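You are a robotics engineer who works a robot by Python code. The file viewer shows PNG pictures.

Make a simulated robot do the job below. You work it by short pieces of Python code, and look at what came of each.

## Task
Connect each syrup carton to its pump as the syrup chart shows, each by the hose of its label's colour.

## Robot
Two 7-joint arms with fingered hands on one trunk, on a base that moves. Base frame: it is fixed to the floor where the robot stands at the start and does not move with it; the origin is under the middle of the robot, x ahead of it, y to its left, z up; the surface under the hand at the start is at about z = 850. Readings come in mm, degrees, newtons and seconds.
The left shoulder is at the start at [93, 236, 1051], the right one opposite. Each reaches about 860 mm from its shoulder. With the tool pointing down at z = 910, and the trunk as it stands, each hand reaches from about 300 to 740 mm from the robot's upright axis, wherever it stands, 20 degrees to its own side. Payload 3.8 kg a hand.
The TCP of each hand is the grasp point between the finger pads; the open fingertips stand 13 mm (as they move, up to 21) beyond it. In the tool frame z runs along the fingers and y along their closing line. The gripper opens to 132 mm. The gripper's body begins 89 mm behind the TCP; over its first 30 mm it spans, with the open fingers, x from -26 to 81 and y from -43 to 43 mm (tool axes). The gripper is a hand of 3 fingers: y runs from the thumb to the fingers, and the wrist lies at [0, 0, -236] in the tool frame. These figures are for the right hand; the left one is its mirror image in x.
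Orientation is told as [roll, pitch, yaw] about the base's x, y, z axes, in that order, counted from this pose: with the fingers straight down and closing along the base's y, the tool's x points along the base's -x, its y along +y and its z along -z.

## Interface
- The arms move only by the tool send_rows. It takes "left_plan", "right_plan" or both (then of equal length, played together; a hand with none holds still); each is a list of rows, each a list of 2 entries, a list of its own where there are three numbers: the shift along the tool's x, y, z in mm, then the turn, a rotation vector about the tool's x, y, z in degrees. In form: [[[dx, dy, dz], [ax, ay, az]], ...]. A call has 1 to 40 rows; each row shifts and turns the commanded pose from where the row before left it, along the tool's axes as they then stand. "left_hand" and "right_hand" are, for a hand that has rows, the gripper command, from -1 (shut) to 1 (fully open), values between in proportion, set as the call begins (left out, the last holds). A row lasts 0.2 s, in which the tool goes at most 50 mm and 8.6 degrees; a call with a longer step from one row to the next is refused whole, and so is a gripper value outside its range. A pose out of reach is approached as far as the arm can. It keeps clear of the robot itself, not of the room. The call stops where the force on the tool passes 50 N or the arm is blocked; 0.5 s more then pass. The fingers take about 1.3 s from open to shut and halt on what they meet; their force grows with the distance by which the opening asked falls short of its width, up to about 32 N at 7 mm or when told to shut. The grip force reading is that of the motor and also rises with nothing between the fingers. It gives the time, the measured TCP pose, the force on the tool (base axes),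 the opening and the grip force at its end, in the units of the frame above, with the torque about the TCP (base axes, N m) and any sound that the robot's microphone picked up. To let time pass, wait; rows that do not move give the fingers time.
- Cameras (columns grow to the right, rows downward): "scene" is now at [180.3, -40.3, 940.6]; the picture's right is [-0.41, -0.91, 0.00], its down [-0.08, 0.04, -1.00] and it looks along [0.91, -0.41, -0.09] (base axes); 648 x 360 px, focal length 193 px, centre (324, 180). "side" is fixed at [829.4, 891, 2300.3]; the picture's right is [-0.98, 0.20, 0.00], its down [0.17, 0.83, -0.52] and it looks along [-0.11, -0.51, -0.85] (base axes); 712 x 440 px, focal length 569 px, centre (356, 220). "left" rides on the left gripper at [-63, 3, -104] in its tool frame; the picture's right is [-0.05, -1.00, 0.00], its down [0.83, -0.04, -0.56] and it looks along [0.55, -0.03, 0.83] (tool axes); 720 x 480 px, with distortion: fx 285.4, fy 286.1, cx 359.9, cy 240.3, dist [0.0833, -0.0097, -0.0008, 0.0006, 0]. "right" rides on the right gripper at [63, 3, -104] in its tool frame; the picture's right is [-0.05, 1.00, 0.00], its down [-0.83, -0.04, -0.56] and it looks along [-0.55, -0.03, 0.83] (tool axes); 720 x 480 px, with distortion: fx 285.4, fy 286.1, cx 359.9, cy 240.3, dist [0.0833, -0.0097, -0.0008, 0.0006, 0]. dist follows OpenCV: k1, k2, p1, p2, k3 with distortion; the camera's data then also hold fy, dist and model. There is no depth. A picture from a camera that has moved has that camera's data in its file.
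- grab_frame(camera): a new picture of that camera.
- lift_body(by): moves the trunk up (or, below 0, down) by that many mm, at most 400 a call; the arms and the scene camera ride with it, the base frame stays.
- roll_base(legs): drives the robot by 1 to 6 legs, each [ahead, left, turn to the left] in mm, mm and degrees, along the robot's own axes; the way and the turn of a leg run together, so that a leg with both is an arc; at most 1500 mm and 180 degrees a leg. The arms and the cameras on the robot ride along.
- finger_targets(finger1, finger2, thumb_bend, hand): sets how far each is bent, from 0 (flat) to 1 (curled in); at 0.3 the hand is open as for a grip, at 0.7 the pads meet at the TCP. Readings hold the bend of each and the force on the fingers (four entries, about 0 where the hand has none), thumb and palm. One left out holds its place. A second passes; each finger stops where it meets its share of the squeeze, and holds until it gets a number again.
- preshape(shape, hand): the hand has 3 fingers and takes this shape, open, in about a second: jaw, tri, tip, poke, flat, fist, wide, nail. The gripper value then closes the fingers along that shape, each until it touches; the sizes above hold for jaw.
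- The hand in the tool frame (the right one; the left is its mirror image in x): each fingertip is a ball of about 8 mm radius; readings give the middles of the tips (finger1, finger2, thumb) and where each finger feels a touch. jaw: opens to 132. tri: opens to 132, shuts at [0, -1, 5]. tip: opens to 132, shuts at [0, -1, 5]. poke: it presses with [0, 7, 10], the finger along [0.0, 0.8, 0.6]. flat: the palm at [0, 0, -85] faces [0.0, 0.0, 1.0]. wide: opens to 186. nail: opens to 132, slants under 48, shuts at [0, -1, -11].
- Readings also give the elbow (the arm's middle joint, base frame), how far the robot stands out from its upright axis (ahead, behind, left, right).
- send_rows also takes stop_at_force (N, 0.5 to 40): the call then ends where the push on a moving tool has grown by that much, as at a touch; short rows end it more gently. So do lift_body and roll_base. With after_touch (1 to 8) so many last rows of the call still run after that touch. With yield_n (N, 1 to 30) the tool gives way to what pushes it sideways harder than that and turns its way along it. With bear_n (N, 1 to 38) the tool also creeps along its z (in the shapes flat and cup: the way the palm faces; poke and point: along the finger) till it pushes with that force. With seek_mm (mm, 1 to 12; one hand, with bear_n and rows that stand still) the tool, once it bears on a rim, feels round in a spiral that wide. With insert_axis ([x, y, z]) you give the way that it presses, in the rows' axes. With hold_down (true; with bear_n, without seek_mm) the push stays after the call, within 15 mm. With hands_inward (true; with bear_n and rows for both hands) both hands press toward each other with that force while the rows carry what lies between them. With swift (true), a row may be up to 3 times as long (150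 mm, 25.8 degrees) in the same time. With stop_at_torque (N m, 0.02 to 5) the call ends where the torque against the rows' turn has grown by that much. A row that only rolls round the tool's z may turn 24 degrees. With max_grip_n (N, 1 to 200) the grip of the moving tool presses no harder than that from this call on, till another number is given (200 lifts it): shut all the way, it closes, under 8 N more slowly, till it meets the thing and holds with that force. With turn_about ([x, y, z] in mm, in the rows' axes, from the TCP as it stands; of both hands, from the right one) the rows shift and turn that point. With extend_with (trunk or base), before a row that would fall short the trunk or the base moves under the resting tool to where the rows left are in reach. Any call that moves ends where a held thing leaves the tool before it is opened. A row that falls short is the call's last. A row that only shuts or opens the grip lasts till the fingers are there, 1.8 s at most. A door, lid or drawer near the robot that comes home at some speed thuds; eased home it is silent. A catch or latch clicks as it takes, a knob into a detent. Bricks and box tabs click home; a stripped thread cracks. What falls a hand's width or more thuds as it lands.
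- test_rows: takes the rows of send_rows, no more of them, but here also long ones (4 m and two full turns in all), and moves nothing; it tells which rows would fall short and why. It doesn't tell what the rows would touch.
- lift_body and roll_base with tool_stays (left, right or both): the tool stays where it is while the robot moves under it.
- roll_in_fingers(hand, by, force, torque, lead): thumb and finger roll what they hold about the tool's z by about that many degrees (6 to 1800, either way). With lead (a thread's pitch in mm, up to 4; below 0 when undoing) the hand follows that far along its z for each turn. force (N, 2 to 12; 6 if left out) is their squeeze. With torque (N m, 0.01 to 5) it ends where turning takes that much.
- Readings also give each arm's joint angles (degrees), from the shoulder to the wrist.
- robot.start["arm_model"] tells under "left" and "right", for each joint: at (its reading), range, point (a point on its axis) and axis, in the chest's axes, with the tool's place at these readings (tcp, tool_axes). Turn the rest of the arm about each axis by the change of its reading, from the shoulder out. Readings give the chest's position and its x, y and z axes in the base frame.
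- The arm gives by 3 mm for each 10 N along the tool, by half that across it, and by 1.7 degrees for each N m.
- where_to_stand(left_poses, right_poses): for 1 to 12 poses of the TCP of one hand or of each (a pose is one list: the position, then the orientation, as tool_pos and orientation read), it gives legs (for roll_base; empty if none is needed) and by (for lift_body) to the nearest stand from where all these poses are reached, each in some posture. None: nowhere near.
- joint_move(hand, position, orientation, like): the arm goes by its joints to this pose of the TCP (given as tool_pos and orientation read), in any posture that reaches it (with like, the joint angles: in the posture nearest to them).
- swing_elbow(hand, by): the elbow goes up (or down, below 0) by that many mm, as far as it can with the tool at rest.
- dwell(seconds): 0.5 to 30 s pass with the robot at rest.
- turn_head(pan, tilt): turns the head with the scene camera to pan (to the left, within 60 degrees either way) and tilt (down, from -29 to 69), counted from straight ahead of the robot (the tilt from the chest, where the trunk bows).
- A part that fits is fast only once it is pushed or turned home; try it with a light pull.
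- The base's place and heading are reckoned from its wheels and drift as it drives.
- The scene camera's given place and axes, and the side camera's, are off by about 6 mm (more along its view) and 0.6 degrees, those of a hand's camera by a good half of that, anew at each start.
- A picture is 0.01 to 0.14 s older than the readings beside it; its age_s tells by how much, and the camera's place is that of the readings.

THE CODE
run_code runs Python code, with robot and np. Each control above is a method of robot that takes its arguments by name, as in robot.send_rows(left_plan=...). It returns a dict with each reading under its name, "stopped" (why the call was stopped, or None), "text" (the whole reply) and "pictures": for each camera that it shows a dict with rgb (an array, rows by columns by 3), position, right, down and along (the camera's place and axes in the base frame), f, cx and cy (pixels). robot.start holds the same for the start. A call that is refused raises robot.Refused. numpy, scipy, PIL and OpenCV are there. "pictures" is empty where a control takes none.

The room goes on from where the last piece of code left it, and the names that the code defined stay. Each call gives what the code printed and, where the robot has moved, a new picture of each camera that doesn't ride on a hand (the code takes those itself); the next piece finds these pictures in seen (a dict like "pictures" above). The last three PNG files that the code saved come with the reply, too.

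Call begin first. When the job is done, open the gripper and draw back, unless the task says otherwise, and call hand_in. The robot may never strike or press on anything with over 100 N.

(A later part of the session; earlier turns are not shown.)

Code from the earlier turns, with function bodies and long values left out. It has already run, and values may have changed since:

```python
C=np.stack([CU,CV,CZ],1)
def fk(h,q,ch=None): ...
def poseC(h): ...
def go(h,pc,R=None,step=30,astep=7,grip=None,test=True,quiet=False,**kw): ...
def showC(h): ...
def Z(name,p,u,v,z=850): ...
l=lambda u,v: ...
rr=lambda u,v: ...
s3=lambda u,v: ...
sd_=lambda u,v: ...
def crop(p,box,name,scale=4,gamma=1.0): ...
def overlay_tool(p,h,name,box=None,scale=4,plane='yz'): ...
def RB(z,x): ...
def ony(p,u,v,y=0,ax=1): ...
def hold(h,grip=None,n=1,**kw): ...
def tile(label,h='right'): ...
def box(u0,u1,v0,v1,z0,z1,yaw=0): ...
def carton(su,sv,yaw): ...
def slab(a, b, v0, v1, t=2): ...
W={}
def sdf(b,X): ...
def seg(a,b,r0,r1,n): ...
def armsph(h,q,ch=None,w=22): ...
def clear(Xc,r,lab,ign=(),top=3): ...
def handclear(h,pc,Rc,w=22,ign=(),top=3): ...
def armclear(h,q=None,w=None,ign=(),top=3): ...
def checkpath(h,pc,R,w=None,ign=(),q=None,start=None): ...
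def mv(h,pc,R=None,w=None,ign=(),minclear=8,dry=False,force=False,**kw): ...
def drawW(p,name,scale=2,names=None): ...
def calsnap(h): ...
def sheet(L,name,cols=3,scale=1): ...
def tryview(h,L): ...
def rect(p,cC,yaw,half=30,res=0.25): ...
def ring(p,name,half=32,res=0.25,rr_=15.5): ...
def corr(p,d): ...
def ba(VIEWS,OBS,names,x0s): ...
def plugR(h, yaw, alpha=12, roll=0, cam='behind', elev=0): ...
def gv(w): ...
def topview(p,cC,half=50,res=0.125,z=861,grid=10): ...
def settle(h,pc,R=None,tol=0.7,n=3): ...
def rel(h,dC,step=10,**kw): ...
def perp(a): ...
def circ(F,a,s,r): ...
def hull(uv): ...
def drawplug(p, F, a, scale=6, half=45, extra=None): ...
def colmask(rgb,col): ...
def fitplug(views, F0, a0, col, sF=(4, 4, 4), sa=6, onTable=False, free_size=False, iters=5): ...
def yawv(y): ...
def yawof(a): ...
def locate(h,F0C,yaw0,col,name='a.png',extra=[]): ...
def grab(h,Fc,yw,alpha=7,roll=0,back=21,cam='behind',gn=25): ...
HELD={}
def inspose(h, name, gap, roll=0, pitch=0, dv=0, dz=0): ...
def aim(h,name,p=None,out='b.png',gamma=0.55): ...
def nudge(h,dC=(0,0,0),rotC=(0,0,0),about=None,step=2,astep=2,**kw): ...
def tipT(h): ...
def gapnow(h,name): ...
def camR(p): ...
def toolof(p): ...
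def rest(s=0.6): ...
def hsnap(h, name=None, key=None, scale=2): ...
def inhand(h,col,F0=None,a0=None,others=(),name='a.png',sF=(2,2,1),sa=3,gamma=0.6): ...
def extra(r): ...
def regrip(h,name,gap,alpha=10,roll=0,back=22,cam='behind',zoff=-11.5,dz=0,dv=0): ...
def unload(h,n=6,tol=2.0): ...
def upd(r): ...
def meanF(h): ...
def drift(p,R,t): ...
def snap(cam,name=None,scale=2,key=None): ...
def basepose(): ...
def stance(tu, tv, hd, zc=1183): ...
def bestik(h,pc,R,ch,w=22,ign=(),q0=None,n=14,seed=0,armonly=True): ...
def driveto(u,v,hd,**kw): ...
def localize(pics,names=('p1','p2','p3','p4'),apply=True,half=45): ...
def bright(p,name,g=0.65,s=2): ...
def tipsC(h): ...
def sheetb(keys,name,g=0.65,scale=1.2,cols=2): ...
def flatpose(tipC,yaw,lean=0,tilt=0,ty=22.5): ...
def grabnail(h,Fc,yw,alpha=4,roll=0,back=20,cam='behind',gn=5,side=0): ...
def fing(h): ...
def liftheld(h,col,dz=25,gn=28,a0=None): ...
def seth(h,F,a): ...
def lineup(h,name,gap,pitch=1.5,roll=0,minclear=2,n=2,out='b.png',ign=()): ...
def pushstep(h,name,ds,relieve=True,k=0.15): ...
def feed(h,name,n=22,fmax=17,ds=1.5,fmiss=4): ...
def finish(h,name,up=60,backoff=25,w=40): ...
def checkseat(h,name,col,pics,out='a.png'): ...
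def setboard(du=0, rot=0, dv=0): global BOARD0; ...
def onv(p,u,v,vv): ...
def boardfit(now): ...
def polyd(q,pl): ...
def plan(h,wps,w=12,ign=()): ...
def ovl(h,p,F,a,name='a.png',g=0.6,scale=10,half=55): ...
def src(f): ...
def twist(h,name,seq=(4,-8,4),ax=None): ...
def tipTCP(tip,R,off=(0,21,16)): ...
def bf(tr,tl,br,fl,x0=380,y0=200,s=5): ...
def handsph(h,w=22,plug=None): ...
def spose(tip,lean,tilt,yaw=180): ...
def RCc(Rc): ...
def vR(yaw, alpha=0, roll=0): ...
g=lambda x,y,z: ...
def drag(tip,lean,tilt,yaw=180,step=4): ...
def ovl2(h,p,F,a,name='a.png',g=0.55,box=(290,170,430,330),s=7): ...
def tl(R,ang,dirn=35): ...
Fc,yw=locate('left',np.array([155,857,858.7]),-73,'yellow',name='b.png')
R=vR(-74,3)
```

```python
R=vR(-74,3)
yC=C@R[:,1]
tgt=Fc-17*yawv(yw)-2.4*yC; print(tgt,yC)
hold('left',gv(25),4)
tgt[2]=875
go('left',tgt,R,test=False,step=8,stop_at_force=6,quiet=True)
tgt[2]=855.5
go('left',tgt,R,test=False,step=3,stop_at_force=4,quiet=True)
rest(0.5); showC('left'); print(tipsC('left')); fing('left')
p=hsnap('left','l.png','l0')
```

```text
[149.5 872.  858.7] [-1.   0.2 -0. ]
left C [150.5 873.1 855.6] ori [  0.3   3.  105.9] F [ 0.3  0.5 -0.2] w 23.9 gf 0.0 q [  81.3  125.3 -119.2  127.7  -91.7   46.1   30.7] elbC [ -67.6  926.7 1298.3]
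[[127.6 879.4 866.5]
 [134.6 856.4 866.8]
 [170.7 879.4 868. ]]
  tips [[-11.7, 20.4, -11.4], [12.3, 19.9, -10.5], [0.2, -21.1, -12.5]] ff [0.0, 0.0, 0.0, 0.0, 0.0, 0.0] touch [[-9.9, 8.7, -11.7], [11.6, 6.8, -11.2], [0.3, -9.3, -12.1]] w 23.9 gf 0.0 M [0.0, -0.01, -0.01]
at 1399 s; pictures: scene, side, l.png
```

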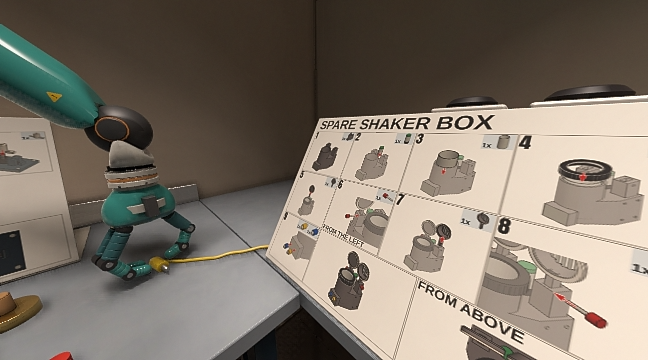

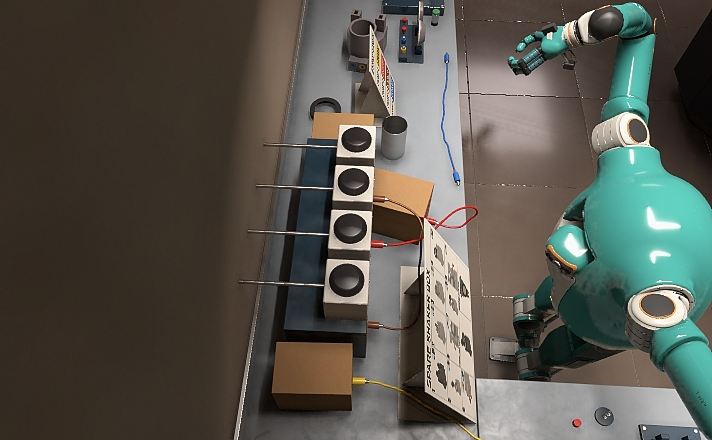

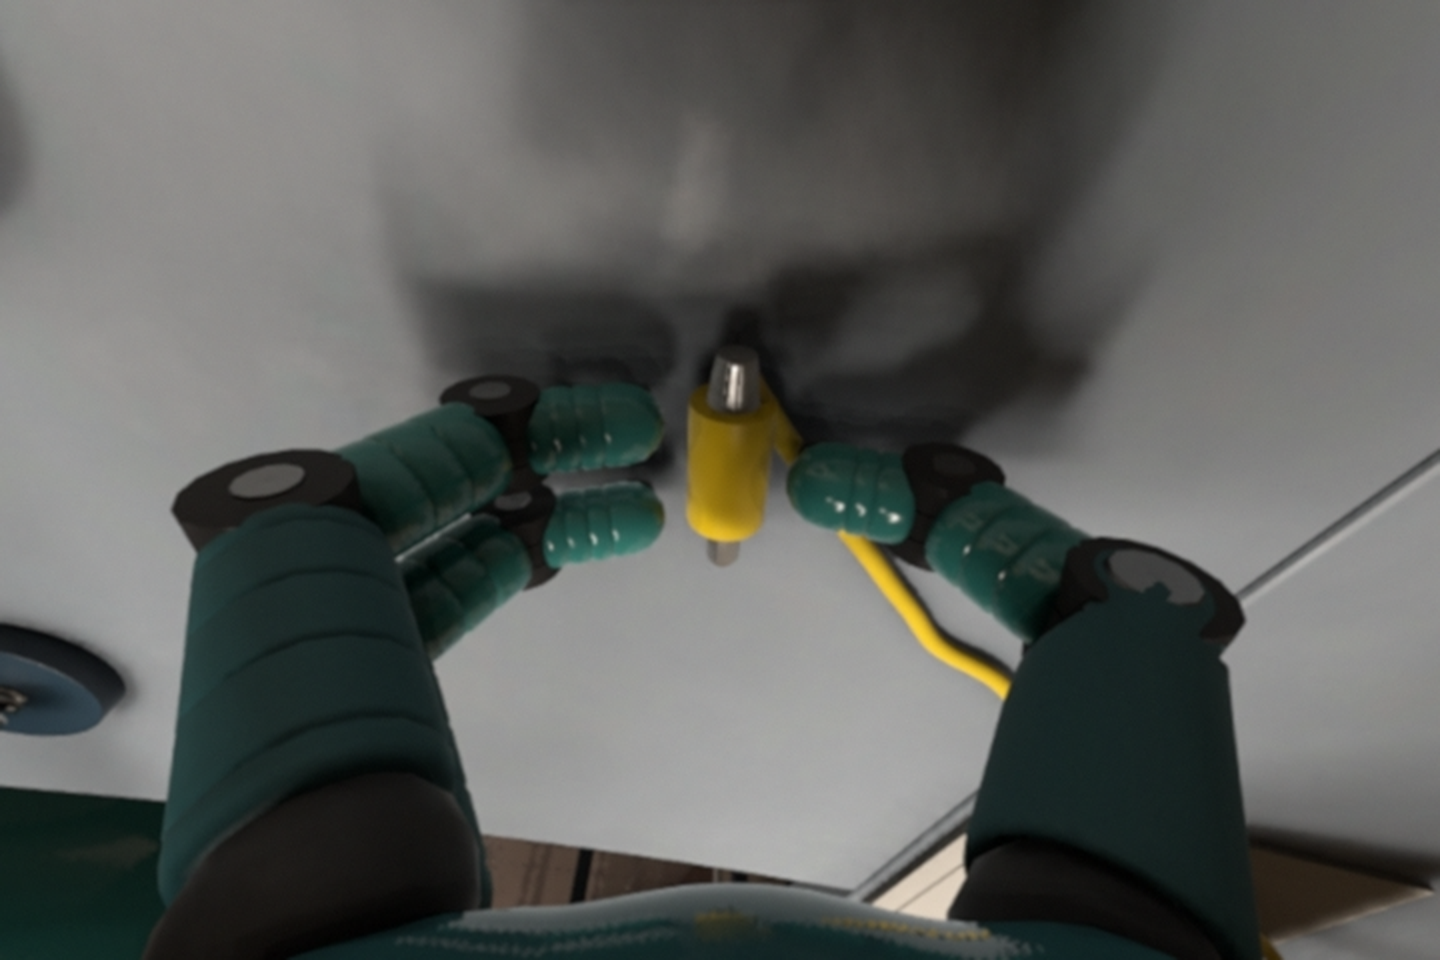

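```python
hold('left',gv(17),5)
fing('left')
piv0=np.array([143.,892.,855.5])
def cage(hd,piv,d=21):
    return piv+d*yawv(hd), vR(hd,3)
wps=[cage(-74+(-116)*t, piv0+t*np.array([40,45,0])) for t in np.linspace(0.125,1,8)]
print(plan('left',wps))
for pc,R in wps[:4]:
    go('left',pc,R,test=False,step=8,astep=5,stop_at_force=6,quiet=True)
rest(0.5); showC('left'); fing('left')
p=hsnap('left','l.png','l0')
```

```text
tips [[-11.5, 17.4, -9.5], [11.8, 15.6, -11.4], [-0.2, -17.5, -11.5]] ff [0.0, 0.1, 0.1, 0.0, 0.0, 0.0] touch [[-9.9, 8.7, -11.7], [11.6, 6.8, -11.2], [0.3, -9.3, -12.1]] w 16.4 gf 0.1 M [0.01, 0.01, 0.01]
[149. 877. 856.] ([(7.8, 'sidectr', 'finger', np.float64(1.0)), (52.9, 'sidestuff', 'finger', np.float64(0.67)), (63.9, 'board2', 'fore', np.float64(1.0))], np.float64(0.0), array([  81.2,  124.8, -119.1,  127.1,  -91.3,   46.3,   16. ]))
[148. 883. 856.] ([(7.8, 'sidectr', 'finger', np.float64(0.33)), (52.5, 'sidestuff', 'finger', np.float64(0.67)), (61.1, 'board2', 'fore', np.float64(1.0))], np.float64(0.0), array([  81.2,  124.5, -118.9,  125.8,  -90. ,   47. ,    0. ]))
[148. 890. 856.] ([(7.8, 'sidectr', 'finger', np.float64(0.33)), (52.9, 'sidestuff', 'finger', np.float64(0.33)), (58.2, 'board2', 'fore', np.float64(1.0))], np.float64(0.0), array([  81.2,  124.1, -118.8,  124.3,  -88.8,   47.8,  -15.9]))
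[149. 899. 856.] ([(7.8, 'sidectr', 'finger', np.float64(0.33)), (55.2, 'board2', 'fore', np.float64(1.0)), (56.8, 'sidestuff', 'finger', np.float64(0.33))], np.float64(0.0), array([  81.3,  123.7, -118.8,  122.8,  -87.9,   48.6,  -31.8]))
[150. 909. 856.] ([(7.8, 'sidectr', 'finger', np.float64(0.33)), (52.3, 'board2', 'fore', np.float64(1.0)), (64.5, 'sidestuff', 'finger', np.float64(0.33))], np.float64(0.0), array([  81.4,  123.3, -118.7,  121. ,  -87.2,   49.3,  -47.6]))
[153. 919. 856.] ([(7.8, 'sidectr', 'finger', np.float64(0.33)), (49.7, 'board2', 'fore', np.float64(1.0)), (76.0, 'sidestuff', 'finger', np.float64(0.33))], np.float64(0.0), array([  81.6,  122.7, -118.8,  119.2,  -86.6,   49.8,  -63.3]))
[157. 930. 856.] ([(7.8, 'sidectr', 'finger', np.float64(0.33)), (47.6, 'board2', 'fore', np.float64(1.0)), (90.9, 'sidestuff', 'finger', np.float64(0.33))], np.float64(0.0), array([  81.9,  122. , -118.8,  117.2,  -86.1,   50.1,  -78.9]))
[162. 941. 856.] ([(7.8, 'sidectr', 'finger', np.float64(0.33)), (46.3, 'board2', 'fore', np.float64(1.0)), (103.4, 'counter', 'finger', np.float64(1.0))], np.float64(0.0), array([  82.1,  121.2, -118.9,  115.1,  -85.6,   50.3,  -94.5]))
None
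left C [152.1 898.8 855.4] ori [ 0.2  2.9 48.3] F [ 0.   0.7 -0.5] w 16.4 gf 0.0 q [  80.1  123.6 -117.2  122.7  -87.6   48.8  -31.6] elbC [ -60.5  924.7 1294.4]
  tips [[-11.5, 17.4, -9.5], [11.8, 15.6, -11.4], [-0.2, -17.5, -11.5]] ff [0.0, 0.0, 0.0, 0.0, 0.0, 0.0] touch [[-9.9, 8.7, -11.7], [11.6, 6.8, -11.2], [0.3, -9.3, -12.1]] w 16.4 gf 0.0 M [0.03, -0.02, 0.01]
at 1406 s; pictures: scene, side, l.png
```

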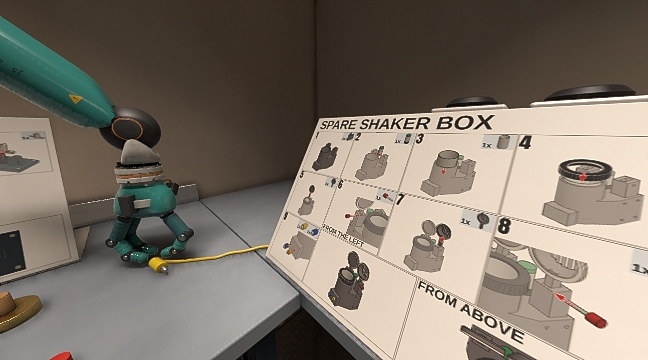

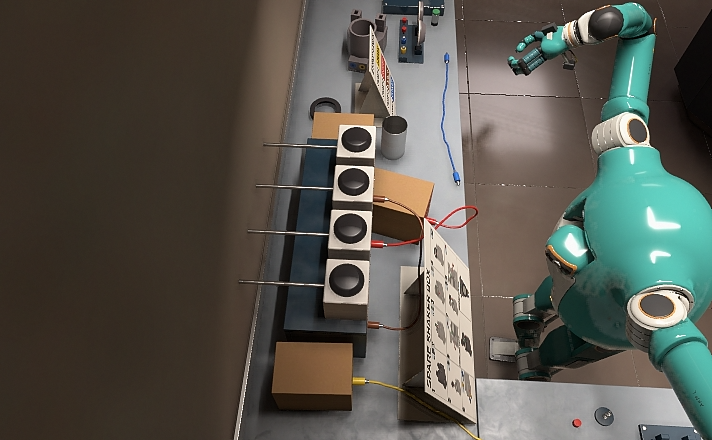

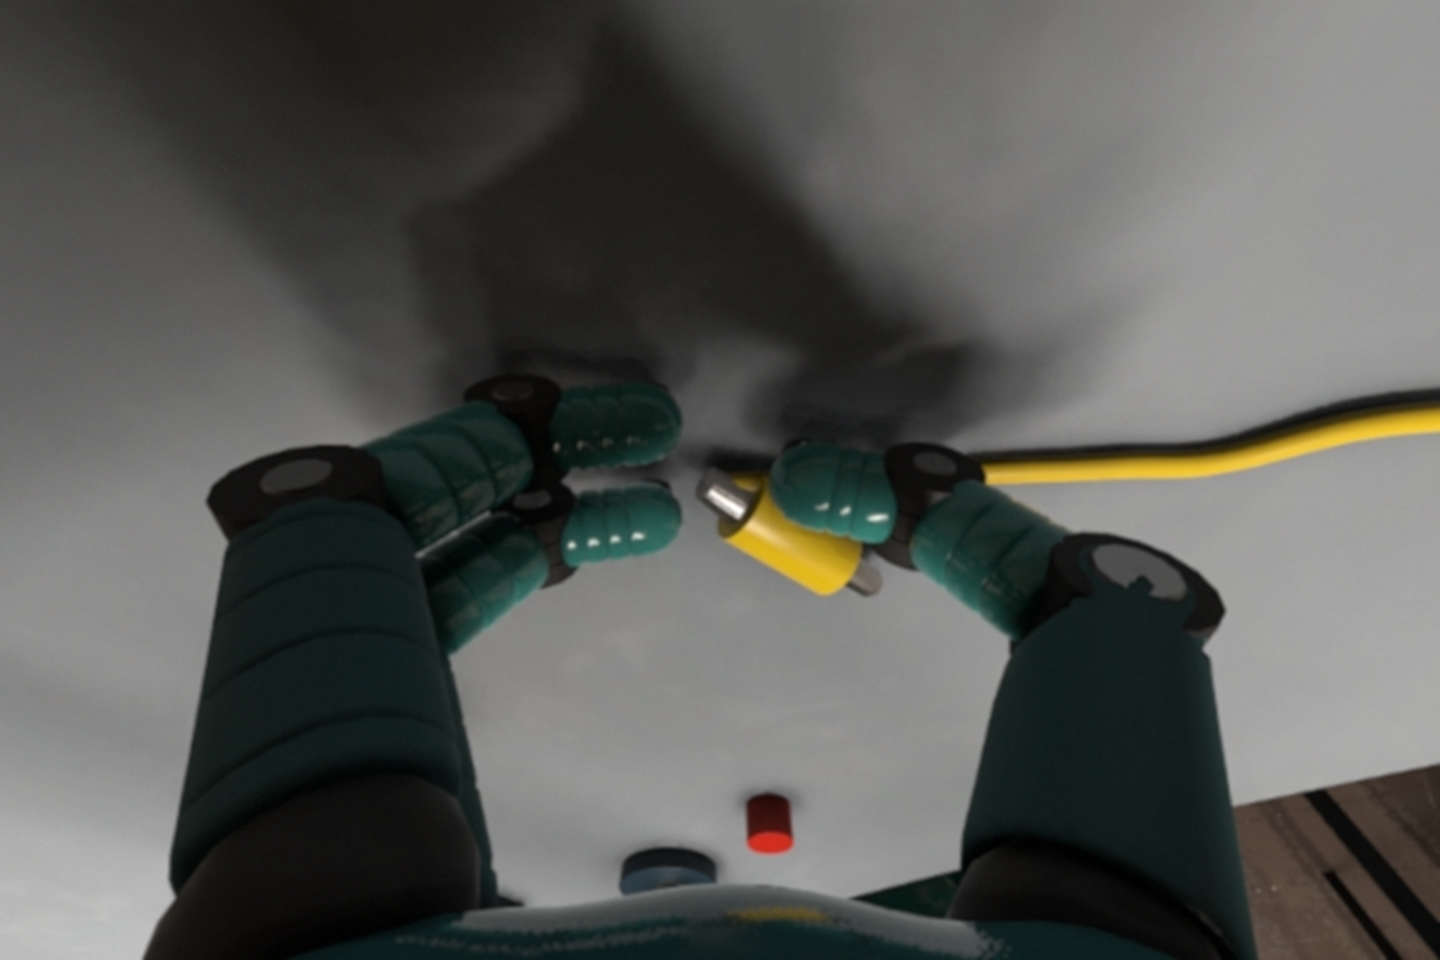

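```python
nudge('left',(0,0,30),step=6,quiet=True)
hold('left',gv(27),2)
go('left',np.array([150,876,897.]),vR(-74,3),test=False,step=15,astep=8,quiet=True)
rest(0.5)
Fc,yw=locate('left',Fc,yw,'yellow')
print(Fc,yw)
```

```text
fit n [44] rms 0.65 sd [0.1 0.2 0.2 0.5 0.2] L,r 30.02 8.4
plug front [151.5 854.8 858.7] yaw -74.9
[151.5 854.8 858.7] -74.88959223670787
at 1411 s; pictures: scene, side, a.png
```

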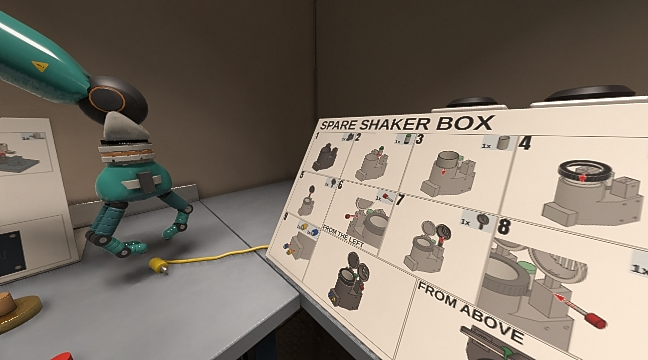

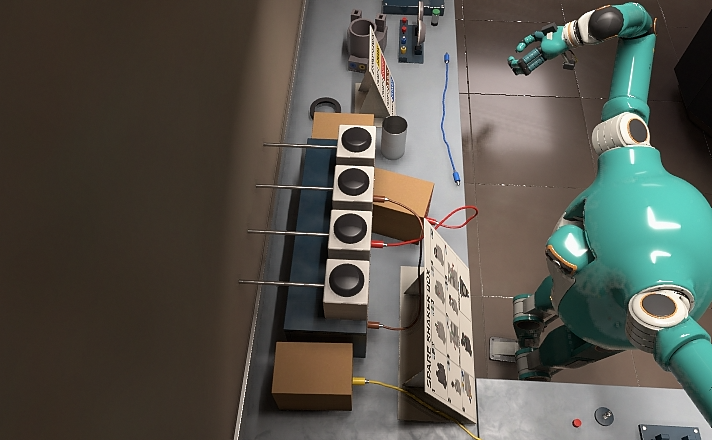

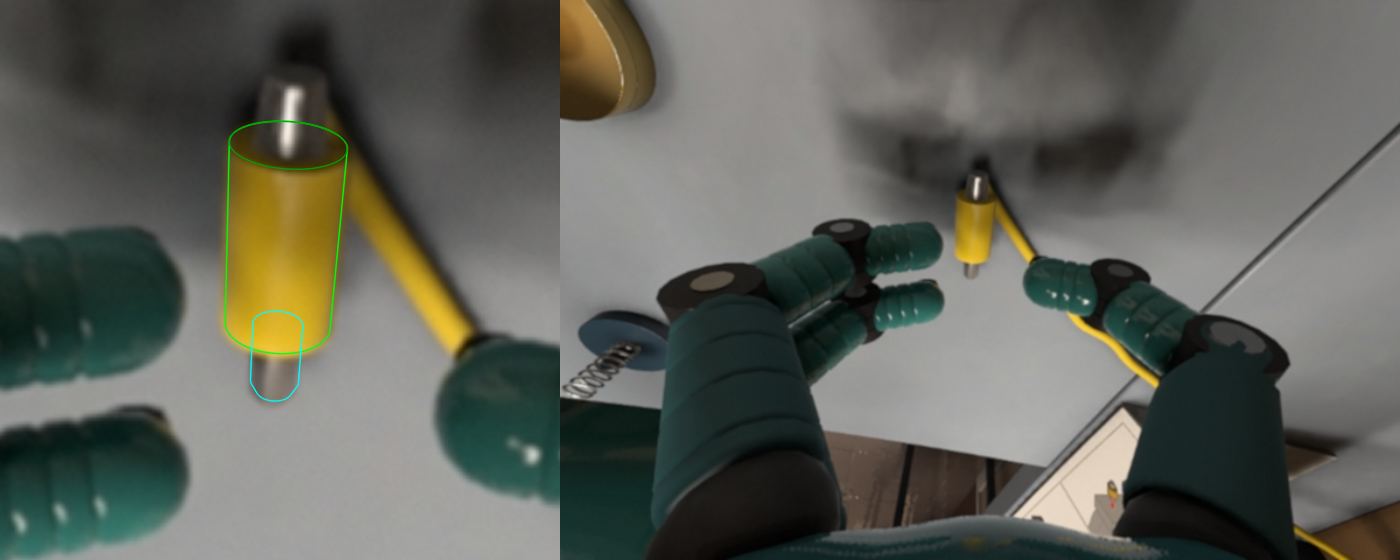

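```python
R=vR(yw,2)
yC=C@R[:,1]
tgt=Fc-15*yawv(yw)-2.4*yC; print(tgt,yC)
hold('left',gv(25),3)
tgt[2]=872
go('left',tgt,R,test=False,step=8,stop_at_force=6,quiet=True)
rest(0.5)
p0=poseC('left')[0]
tgt[2]=851.5
t2=tgt.copy(); t2[:2]+=0.6*(tgt[:2]-p0[:2])
go('left',t2,R,test=False,step=2,stop_at_force=3,quiet=True)
rest(0.5); showC('left'); print(tipsC('left')); fing('left')
p=hsnap('left','a.png','l0')
hold('left',-1,8,max_grip_n=4); showC('left'); fing('left')
p=hsnap('left','l.png','l0')
```

```text
[149.9 868.7 858.7] [-1.   0.3 -0. ]
left C [150.5 870.3 852.3] ori [  0.    1.7 105.1] F [-0.7  0.   1.3] w 25.8 gf 0.1 q [  78.8  123.8 -117.4  129.   -95.2   45.4   34.5] elbC [ -62.3  925.4 1296.3]
[[126.9 877.4 861.8]
 [134.2 853.7 864.2]
 [171.2 876.3 864.1]]
  tips [[-12.6, 20.9, -9.9], [12.2, 20.0, -11.5], [0.0, -21.6, -11.8]] ff [0.0, 0.0, 0.1, 0.1, 0.0, 0.0] touch [[-9.9, 8.7, -11.7], [11.6, 6.8, -11.2], [0.3, -9.3, -12.1]] w 25.8 gf 0.1 M [-0.02, 0.01, 0.02]
left C [150.4 870.3 852.3] ori [  0.    1.7 105.1] F [0.4 0.5 1.2] w 14.1 gf 3.3 q [  78.8  123.8 -117.4  129.   -95.2   45.3   34.5] elbC [ -60.6  925.3 1296. ]
  tips [[-12.0, 14.0, -10.4], [11.9, 12.5, -10.6], [0.2, -18.4, -12.3]] ff [1.8, 1.5, 0.0, 0.0, 2.3, 0.0] touch [[-12.3, 8.5, -9.9], [11.2, 5.8, -9.2], [0.9, -11.1, -10.5]] w 14.1 gf 3.3 M [0.01, -0.02, 0.0]
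at 1419 s; pictures: scene, side, a.png, l.png
```

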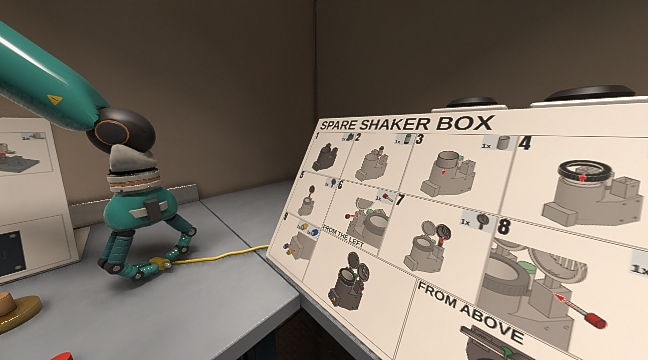

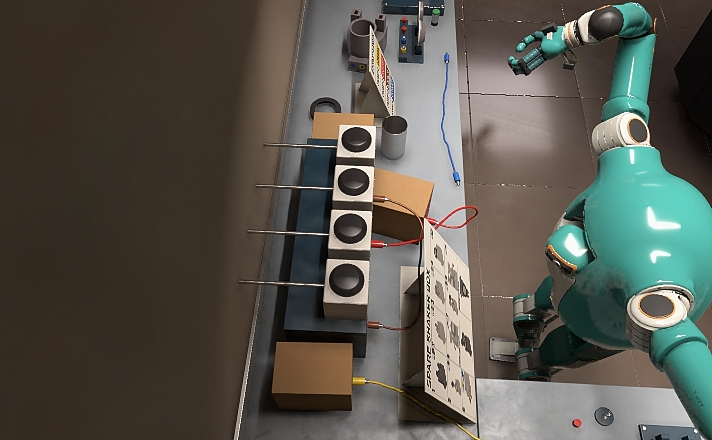

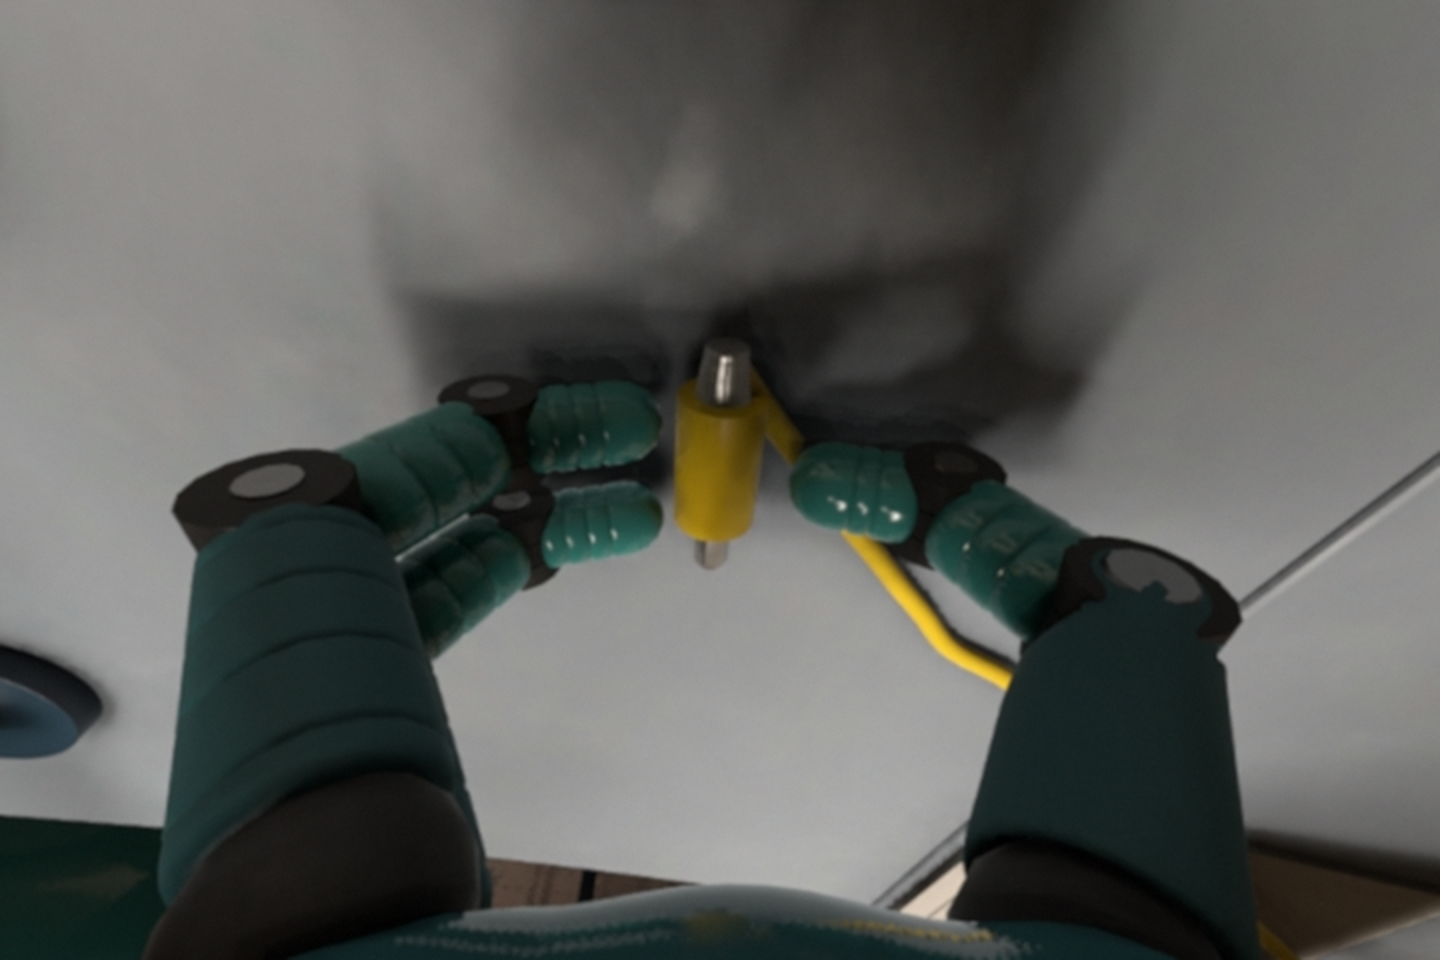

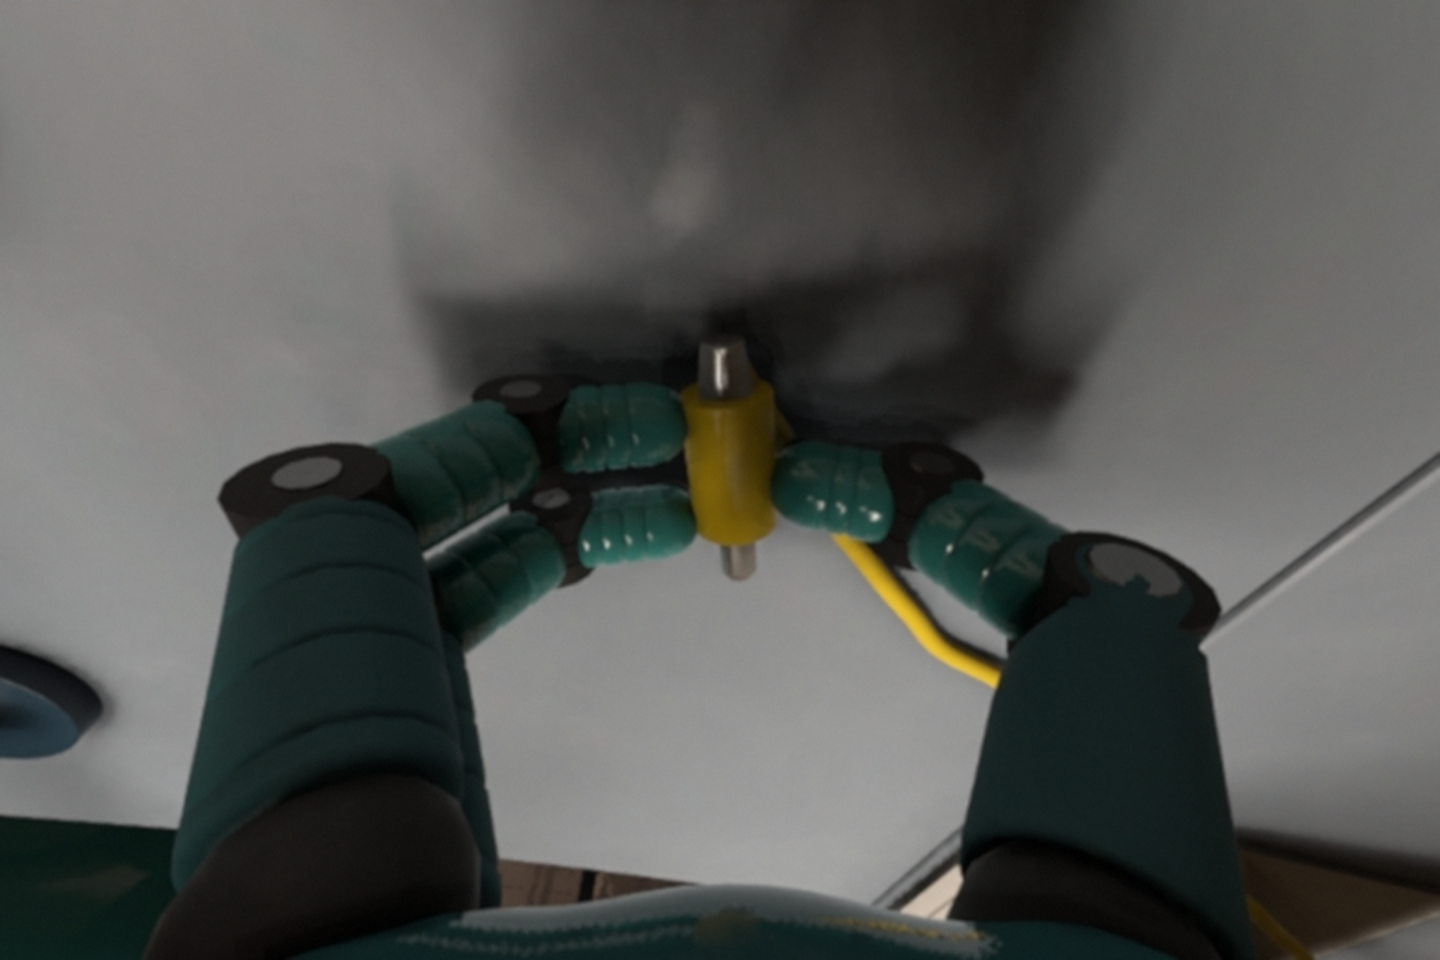

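```python
piv0=np.array([144.,893.,853.5])
def cage(hd,piv,d=23.5):
    return piv+d*yawv(hd), vR(hd,2)
wps=[cage(-75+(-115)*t, piv0+t*np.array([30,25,0])) for t in np.linspace(0.125,1,8)]
for pc,R in wps[:4]:
    go('left',pc,R,test=False,step=8,astep=5,stop_at_force=6,quiet=True)
rest(0.5); showC('left'); fing('left')
p=hsnap('left','l.png','l0')
```

```text
left C [144.2 888.3 853.9] ori [-0.2  2.1 47.6] F [0.2 0.1 0.6] w 14.0 gf 2.9 q [  76.7  124.3 -115.6  126.   -90.9   46.6  -28.6] elbC [ -64.3  926.4 1301.3]
  tips [[-12.0, 14.0, -10.4], [11.9, 12.5, -10.6], [0.2, -18.4, -12.3]] ff [1.6, 1.1, 0.0, 0.0, 2.6, 0.0] touch [[-12.2, 7.4, -10.1], [11.1, 5.8, -9.7], [0.9, -9.4, -10.3]] w 14.0 gf 2.9 M [-0.01, -0.01, -0.01]
at 1424 s; pictures: scene, side, l.png
```

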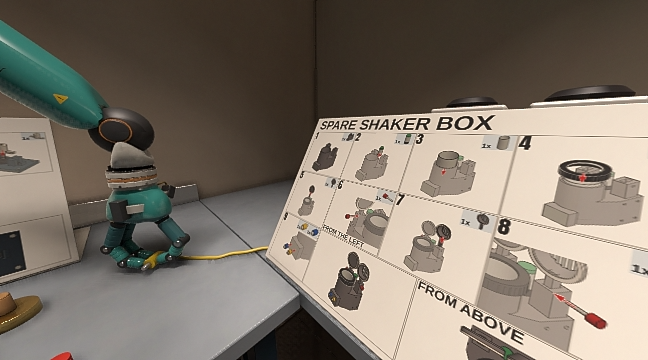

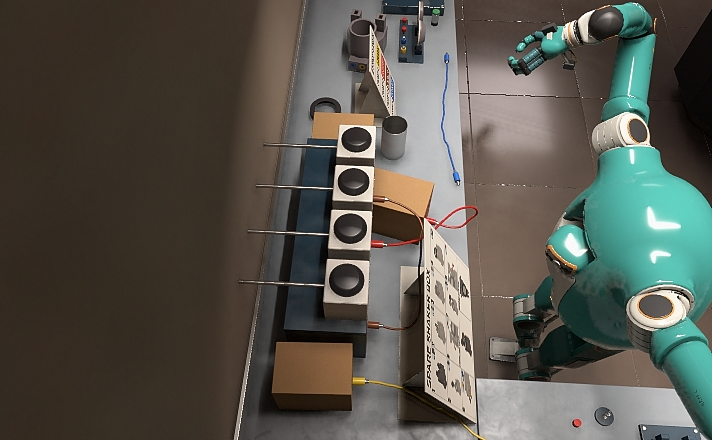

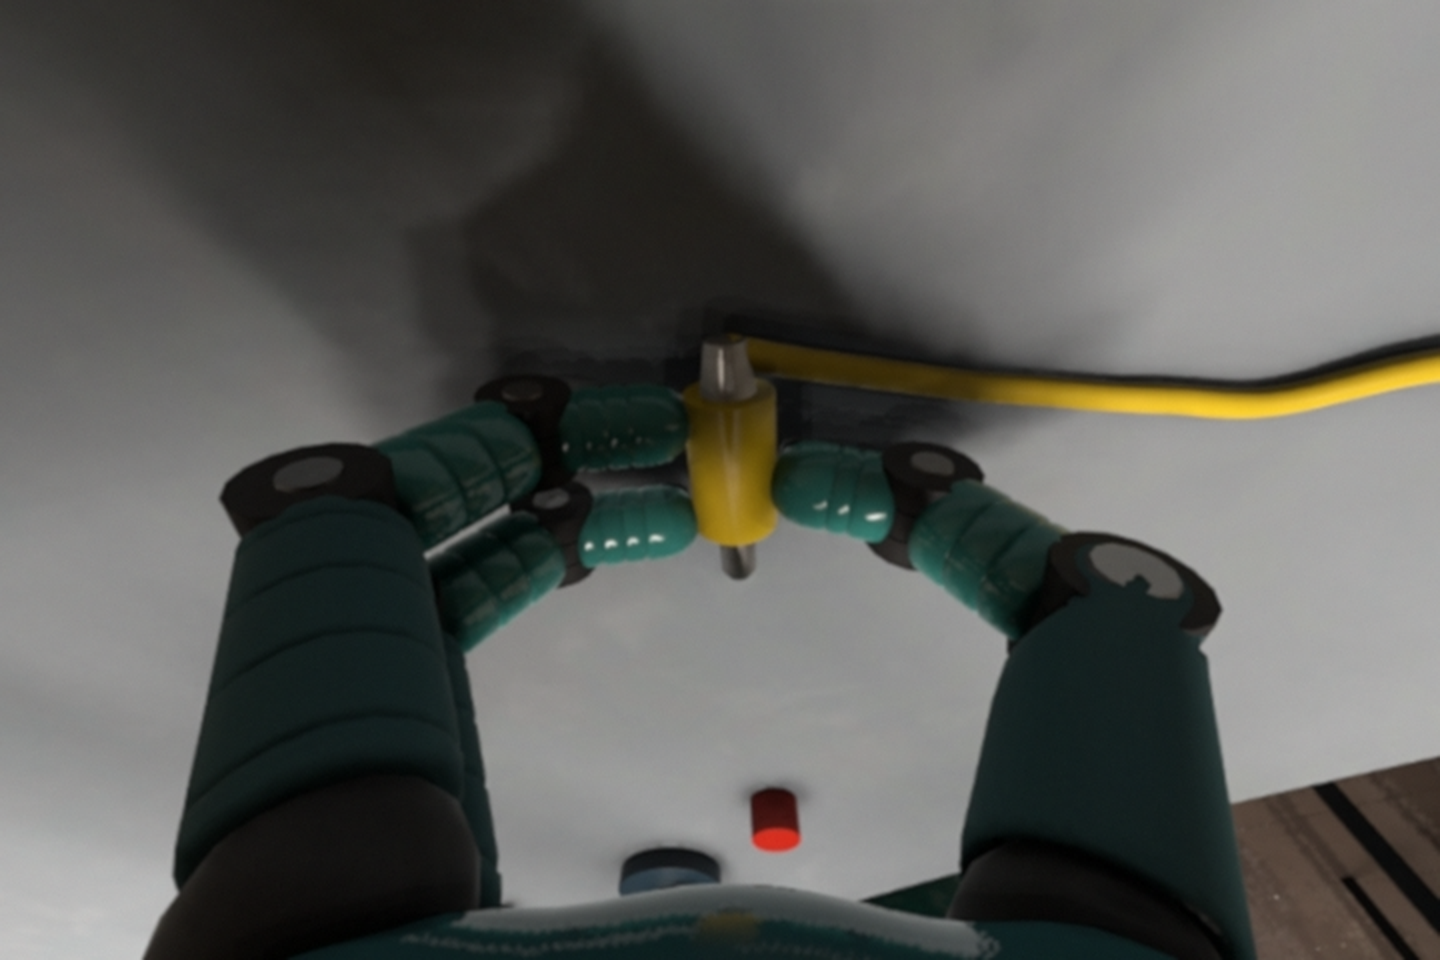

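```python
pc,R=wps[4]; pc=pc.copy(); pc[2]=852
go('left',pc,R,test=False,step=8,astep=5,stop_at_force=6,quiet=True)
rest(0.5); showC('left')
hd=-75-115*0.625
hold('left',gv(28),6)
pc=poseC('left')[0]
F0=pc+15*yawv(hd); F0[2]=858.7
nudge('left',(0,0,42),step=8,quiet=True)
rest(0.5)
Fc,yw=locate('left',F0,hd,'yellow')
print(Fc,yw)
```

```text
left C [143.4 894.4 852.2] ori [ 0.5  2.1 33.2] F [-1.   0.7  0.1] w 14.1 gf 2.8 q [  78.7  124.  -117.3  124.9  -91.3   47.6  -43.3] elbC [ -62.1  925.1 1298.5]
fit n [45] rms 0.43 sd [0.2 0.1 0.1 0.4 0.2] L,r 30.0 8.38
plug front [130.4 889.7 858.7] yaw -140.6
[130.4 889.7 858.7] -140.57184415999754
at 1430 s; pictures: scene, side, a.png
```

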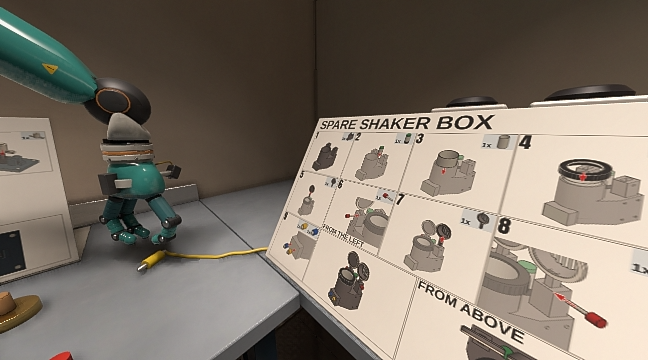

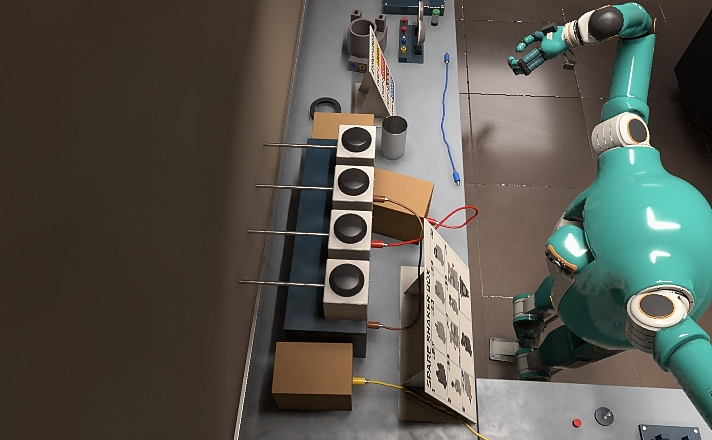

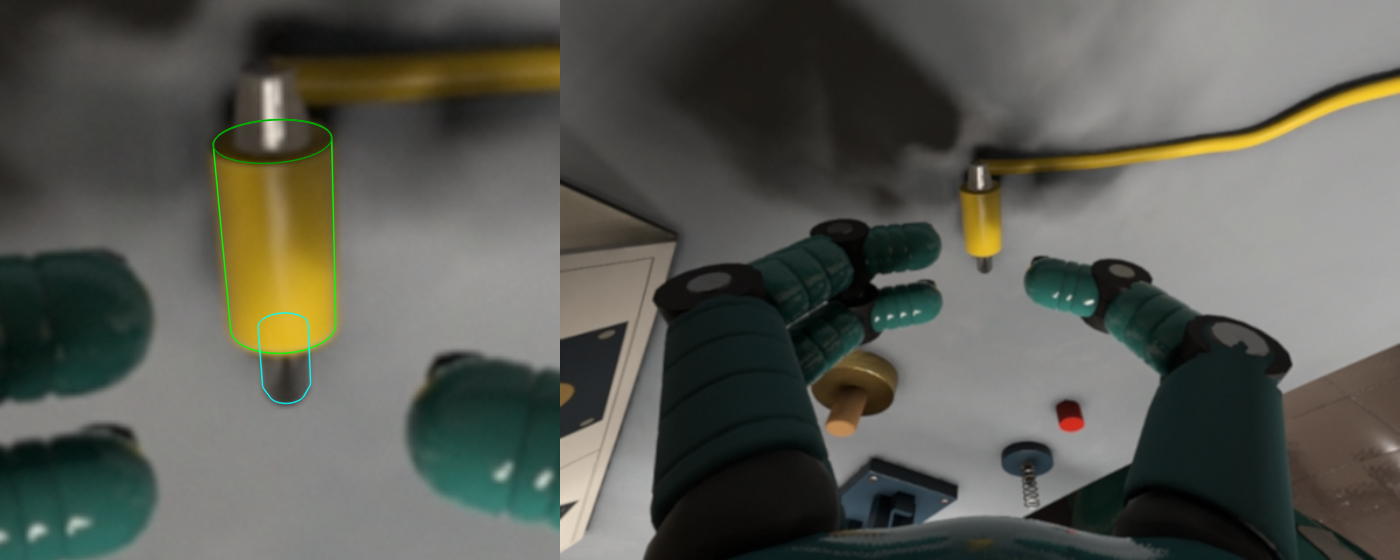

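```python
R=vR(yw,4); yC=C@R[:,1]
Fg=Fc-2.4*yC; Fg[2]=858.7
grabnail('left',Fg,yw,4,back=18.5)
liftheld('left','yellow',gn=20)
print(HELD)
```

```text
left C [141.2 897.5 859.4] ori [ 0.1  4.  39.3] F [-0.1 -0.7 -0.5] w 26.1 gf 0.1 q [  77.1  124.3 -114.7  123.1  -86.    49.3  -41.8] elbC [ -62.6  923.6 1301.4]
left C [143.4 899.  847.5] ori [ 0.2  3.9 39.4] F [-1.6 -0.2  1.8] w 28.2 gf 0.1 q [  76.2  122.4 -115.9  122.3  -87.    47.   -40.8] elbC [ -52.8  924.8 1296.1]
  tips [[-12.0, 22.4, -10.0], [12.6, 21.9, -10.4], [-0.7, -23.5, -11.2]] ff [2.7, 0.0, 0.1, 0.0, 0.1, 0.1] touch [[-16.0, 16.6, -2.6], None, None] w 28.2 gf 0.1 M [0.07, -0.0, -0.04]
left C [143.8 898.4 847.3] ori [ 0.2  3.9 39.3] F [-0.7  0.3  3.3] w 14.8 gf 4.9 q [  76.1  122.2 -116.   122.2  -87.    46.7  -40.8] elbC [ -52.8  924.8 1296.1]
  tips [[-11.8, 14.3, -12.6], [11.8, 14.0, -11.0], [0.0, -17.4, -13.2]] ff [4.9, 1.9, 0.0, 0.1, 3.5, 0.0] touch [[-12.6, 10.2, -6.3], [12.2, 8.2, -11.1], [0.2, -10.2, -11.5]] w 14.8 gf 4.9 M [0.0, 0.0, 0.03]
left C [143.8 899.1 869.9] ori [ 0.2  3.9 39.3] F [ 0.4 -0.2 -0.4] w 14.5 gf 4.9 q [  76.8  125.6 -112.5  123.4  -84.7   51.2  -42.8] elbC [ -68.6  922.9 1301.7]
  tips [[-11.9, 13.7, -10.9], [11.8, 14.0, -11.0], [0.5, -18.0, -11.7]] ff [1.9, 1.9, 0.0, 0.0, 3.9, 0.0] touch [[-11.4, 7.2, -11.3], [12.4, 8.3, -10.7], [-1.0, -10.7, -12.2]] w 14.5 gf 4.9 M [0.04, 0.01, 0.03]
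  tips [[-12.1, 12.3, -12.2], [12.4, 13.4, -11.1], [0.0, -15.5, -12.1]] ff [8.5, 9.3, 0.0, 0.0, 17.8, 0.0] touch [[-10.9, 7.2, -12.1], [12.0, 7.8, -10.5], [0.2, -10.6, -12.4]] w 11.8 gf 20.1 M [0.0, 0.02, -0.01]
fit n [27] rms 0.72 sd [1.1 0.2 1.2 0.6 1.5] L,r 30.0 8.38
in hand F [17.756  0.823 -7.338] a [0.856 0.005 0.516]
{'right': (array([-21.6,  -3.3, -11.3]), array([-1. , -0.1,  0.1])), 'left': (array([17.8,  0.8, -7.3]), array([0.9, 0. , 0.5]))}
at 1444 s; pictures: scene, side, a.png
```

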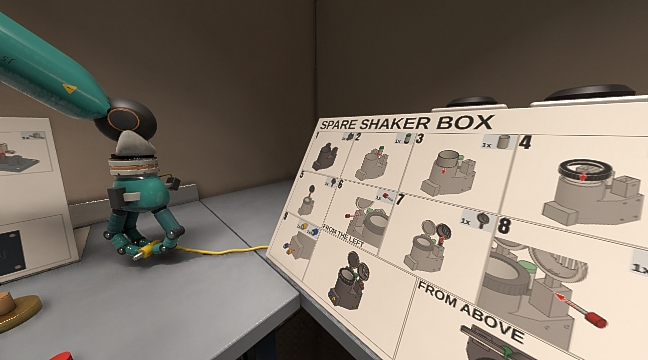

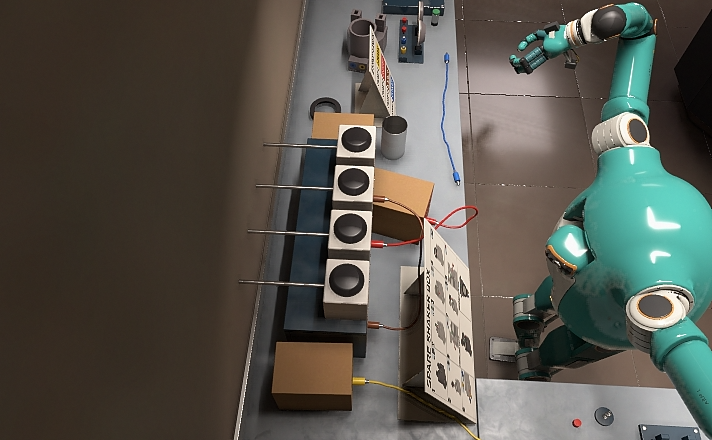

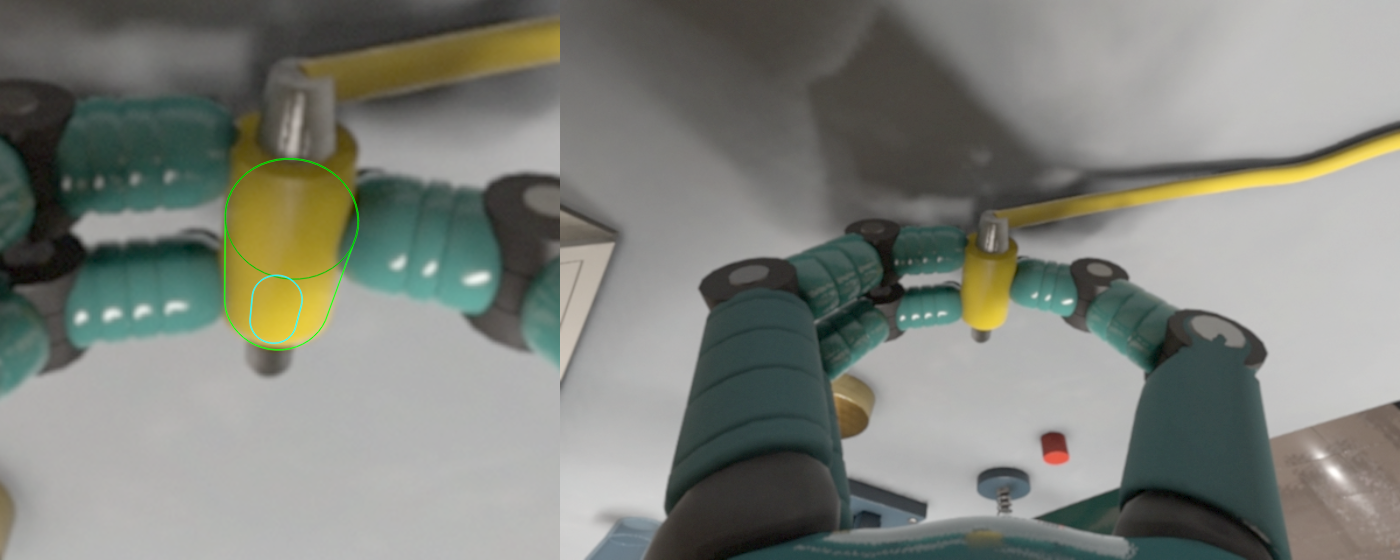

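```python
p=hsnap('left',None,'l0')
inhand('left','yellow',F0=np.array([18.5,1.0,-11.3]),a0=np.array([0.997,0.0,0.07]),name='a.png',sa=1.0,sF=(1.5,2,0.5),gamma=0.8)
ovl2('left',p,np.array([18.0,1.2,-11.3]),np.array([0.997,0.01,0.07]),'b.png',box=(290,150,440,310))
```

```text
fit n [16] rms 0.6 sd [0.6 0.2 0.7 0.7 1.3] L,r 29.99 8.38
in hand F [ 16.574   0.997 -10.607] a [0.996 0.005 0.084]
at 1444 s; pictures: scene, side, a.png, b.png
```

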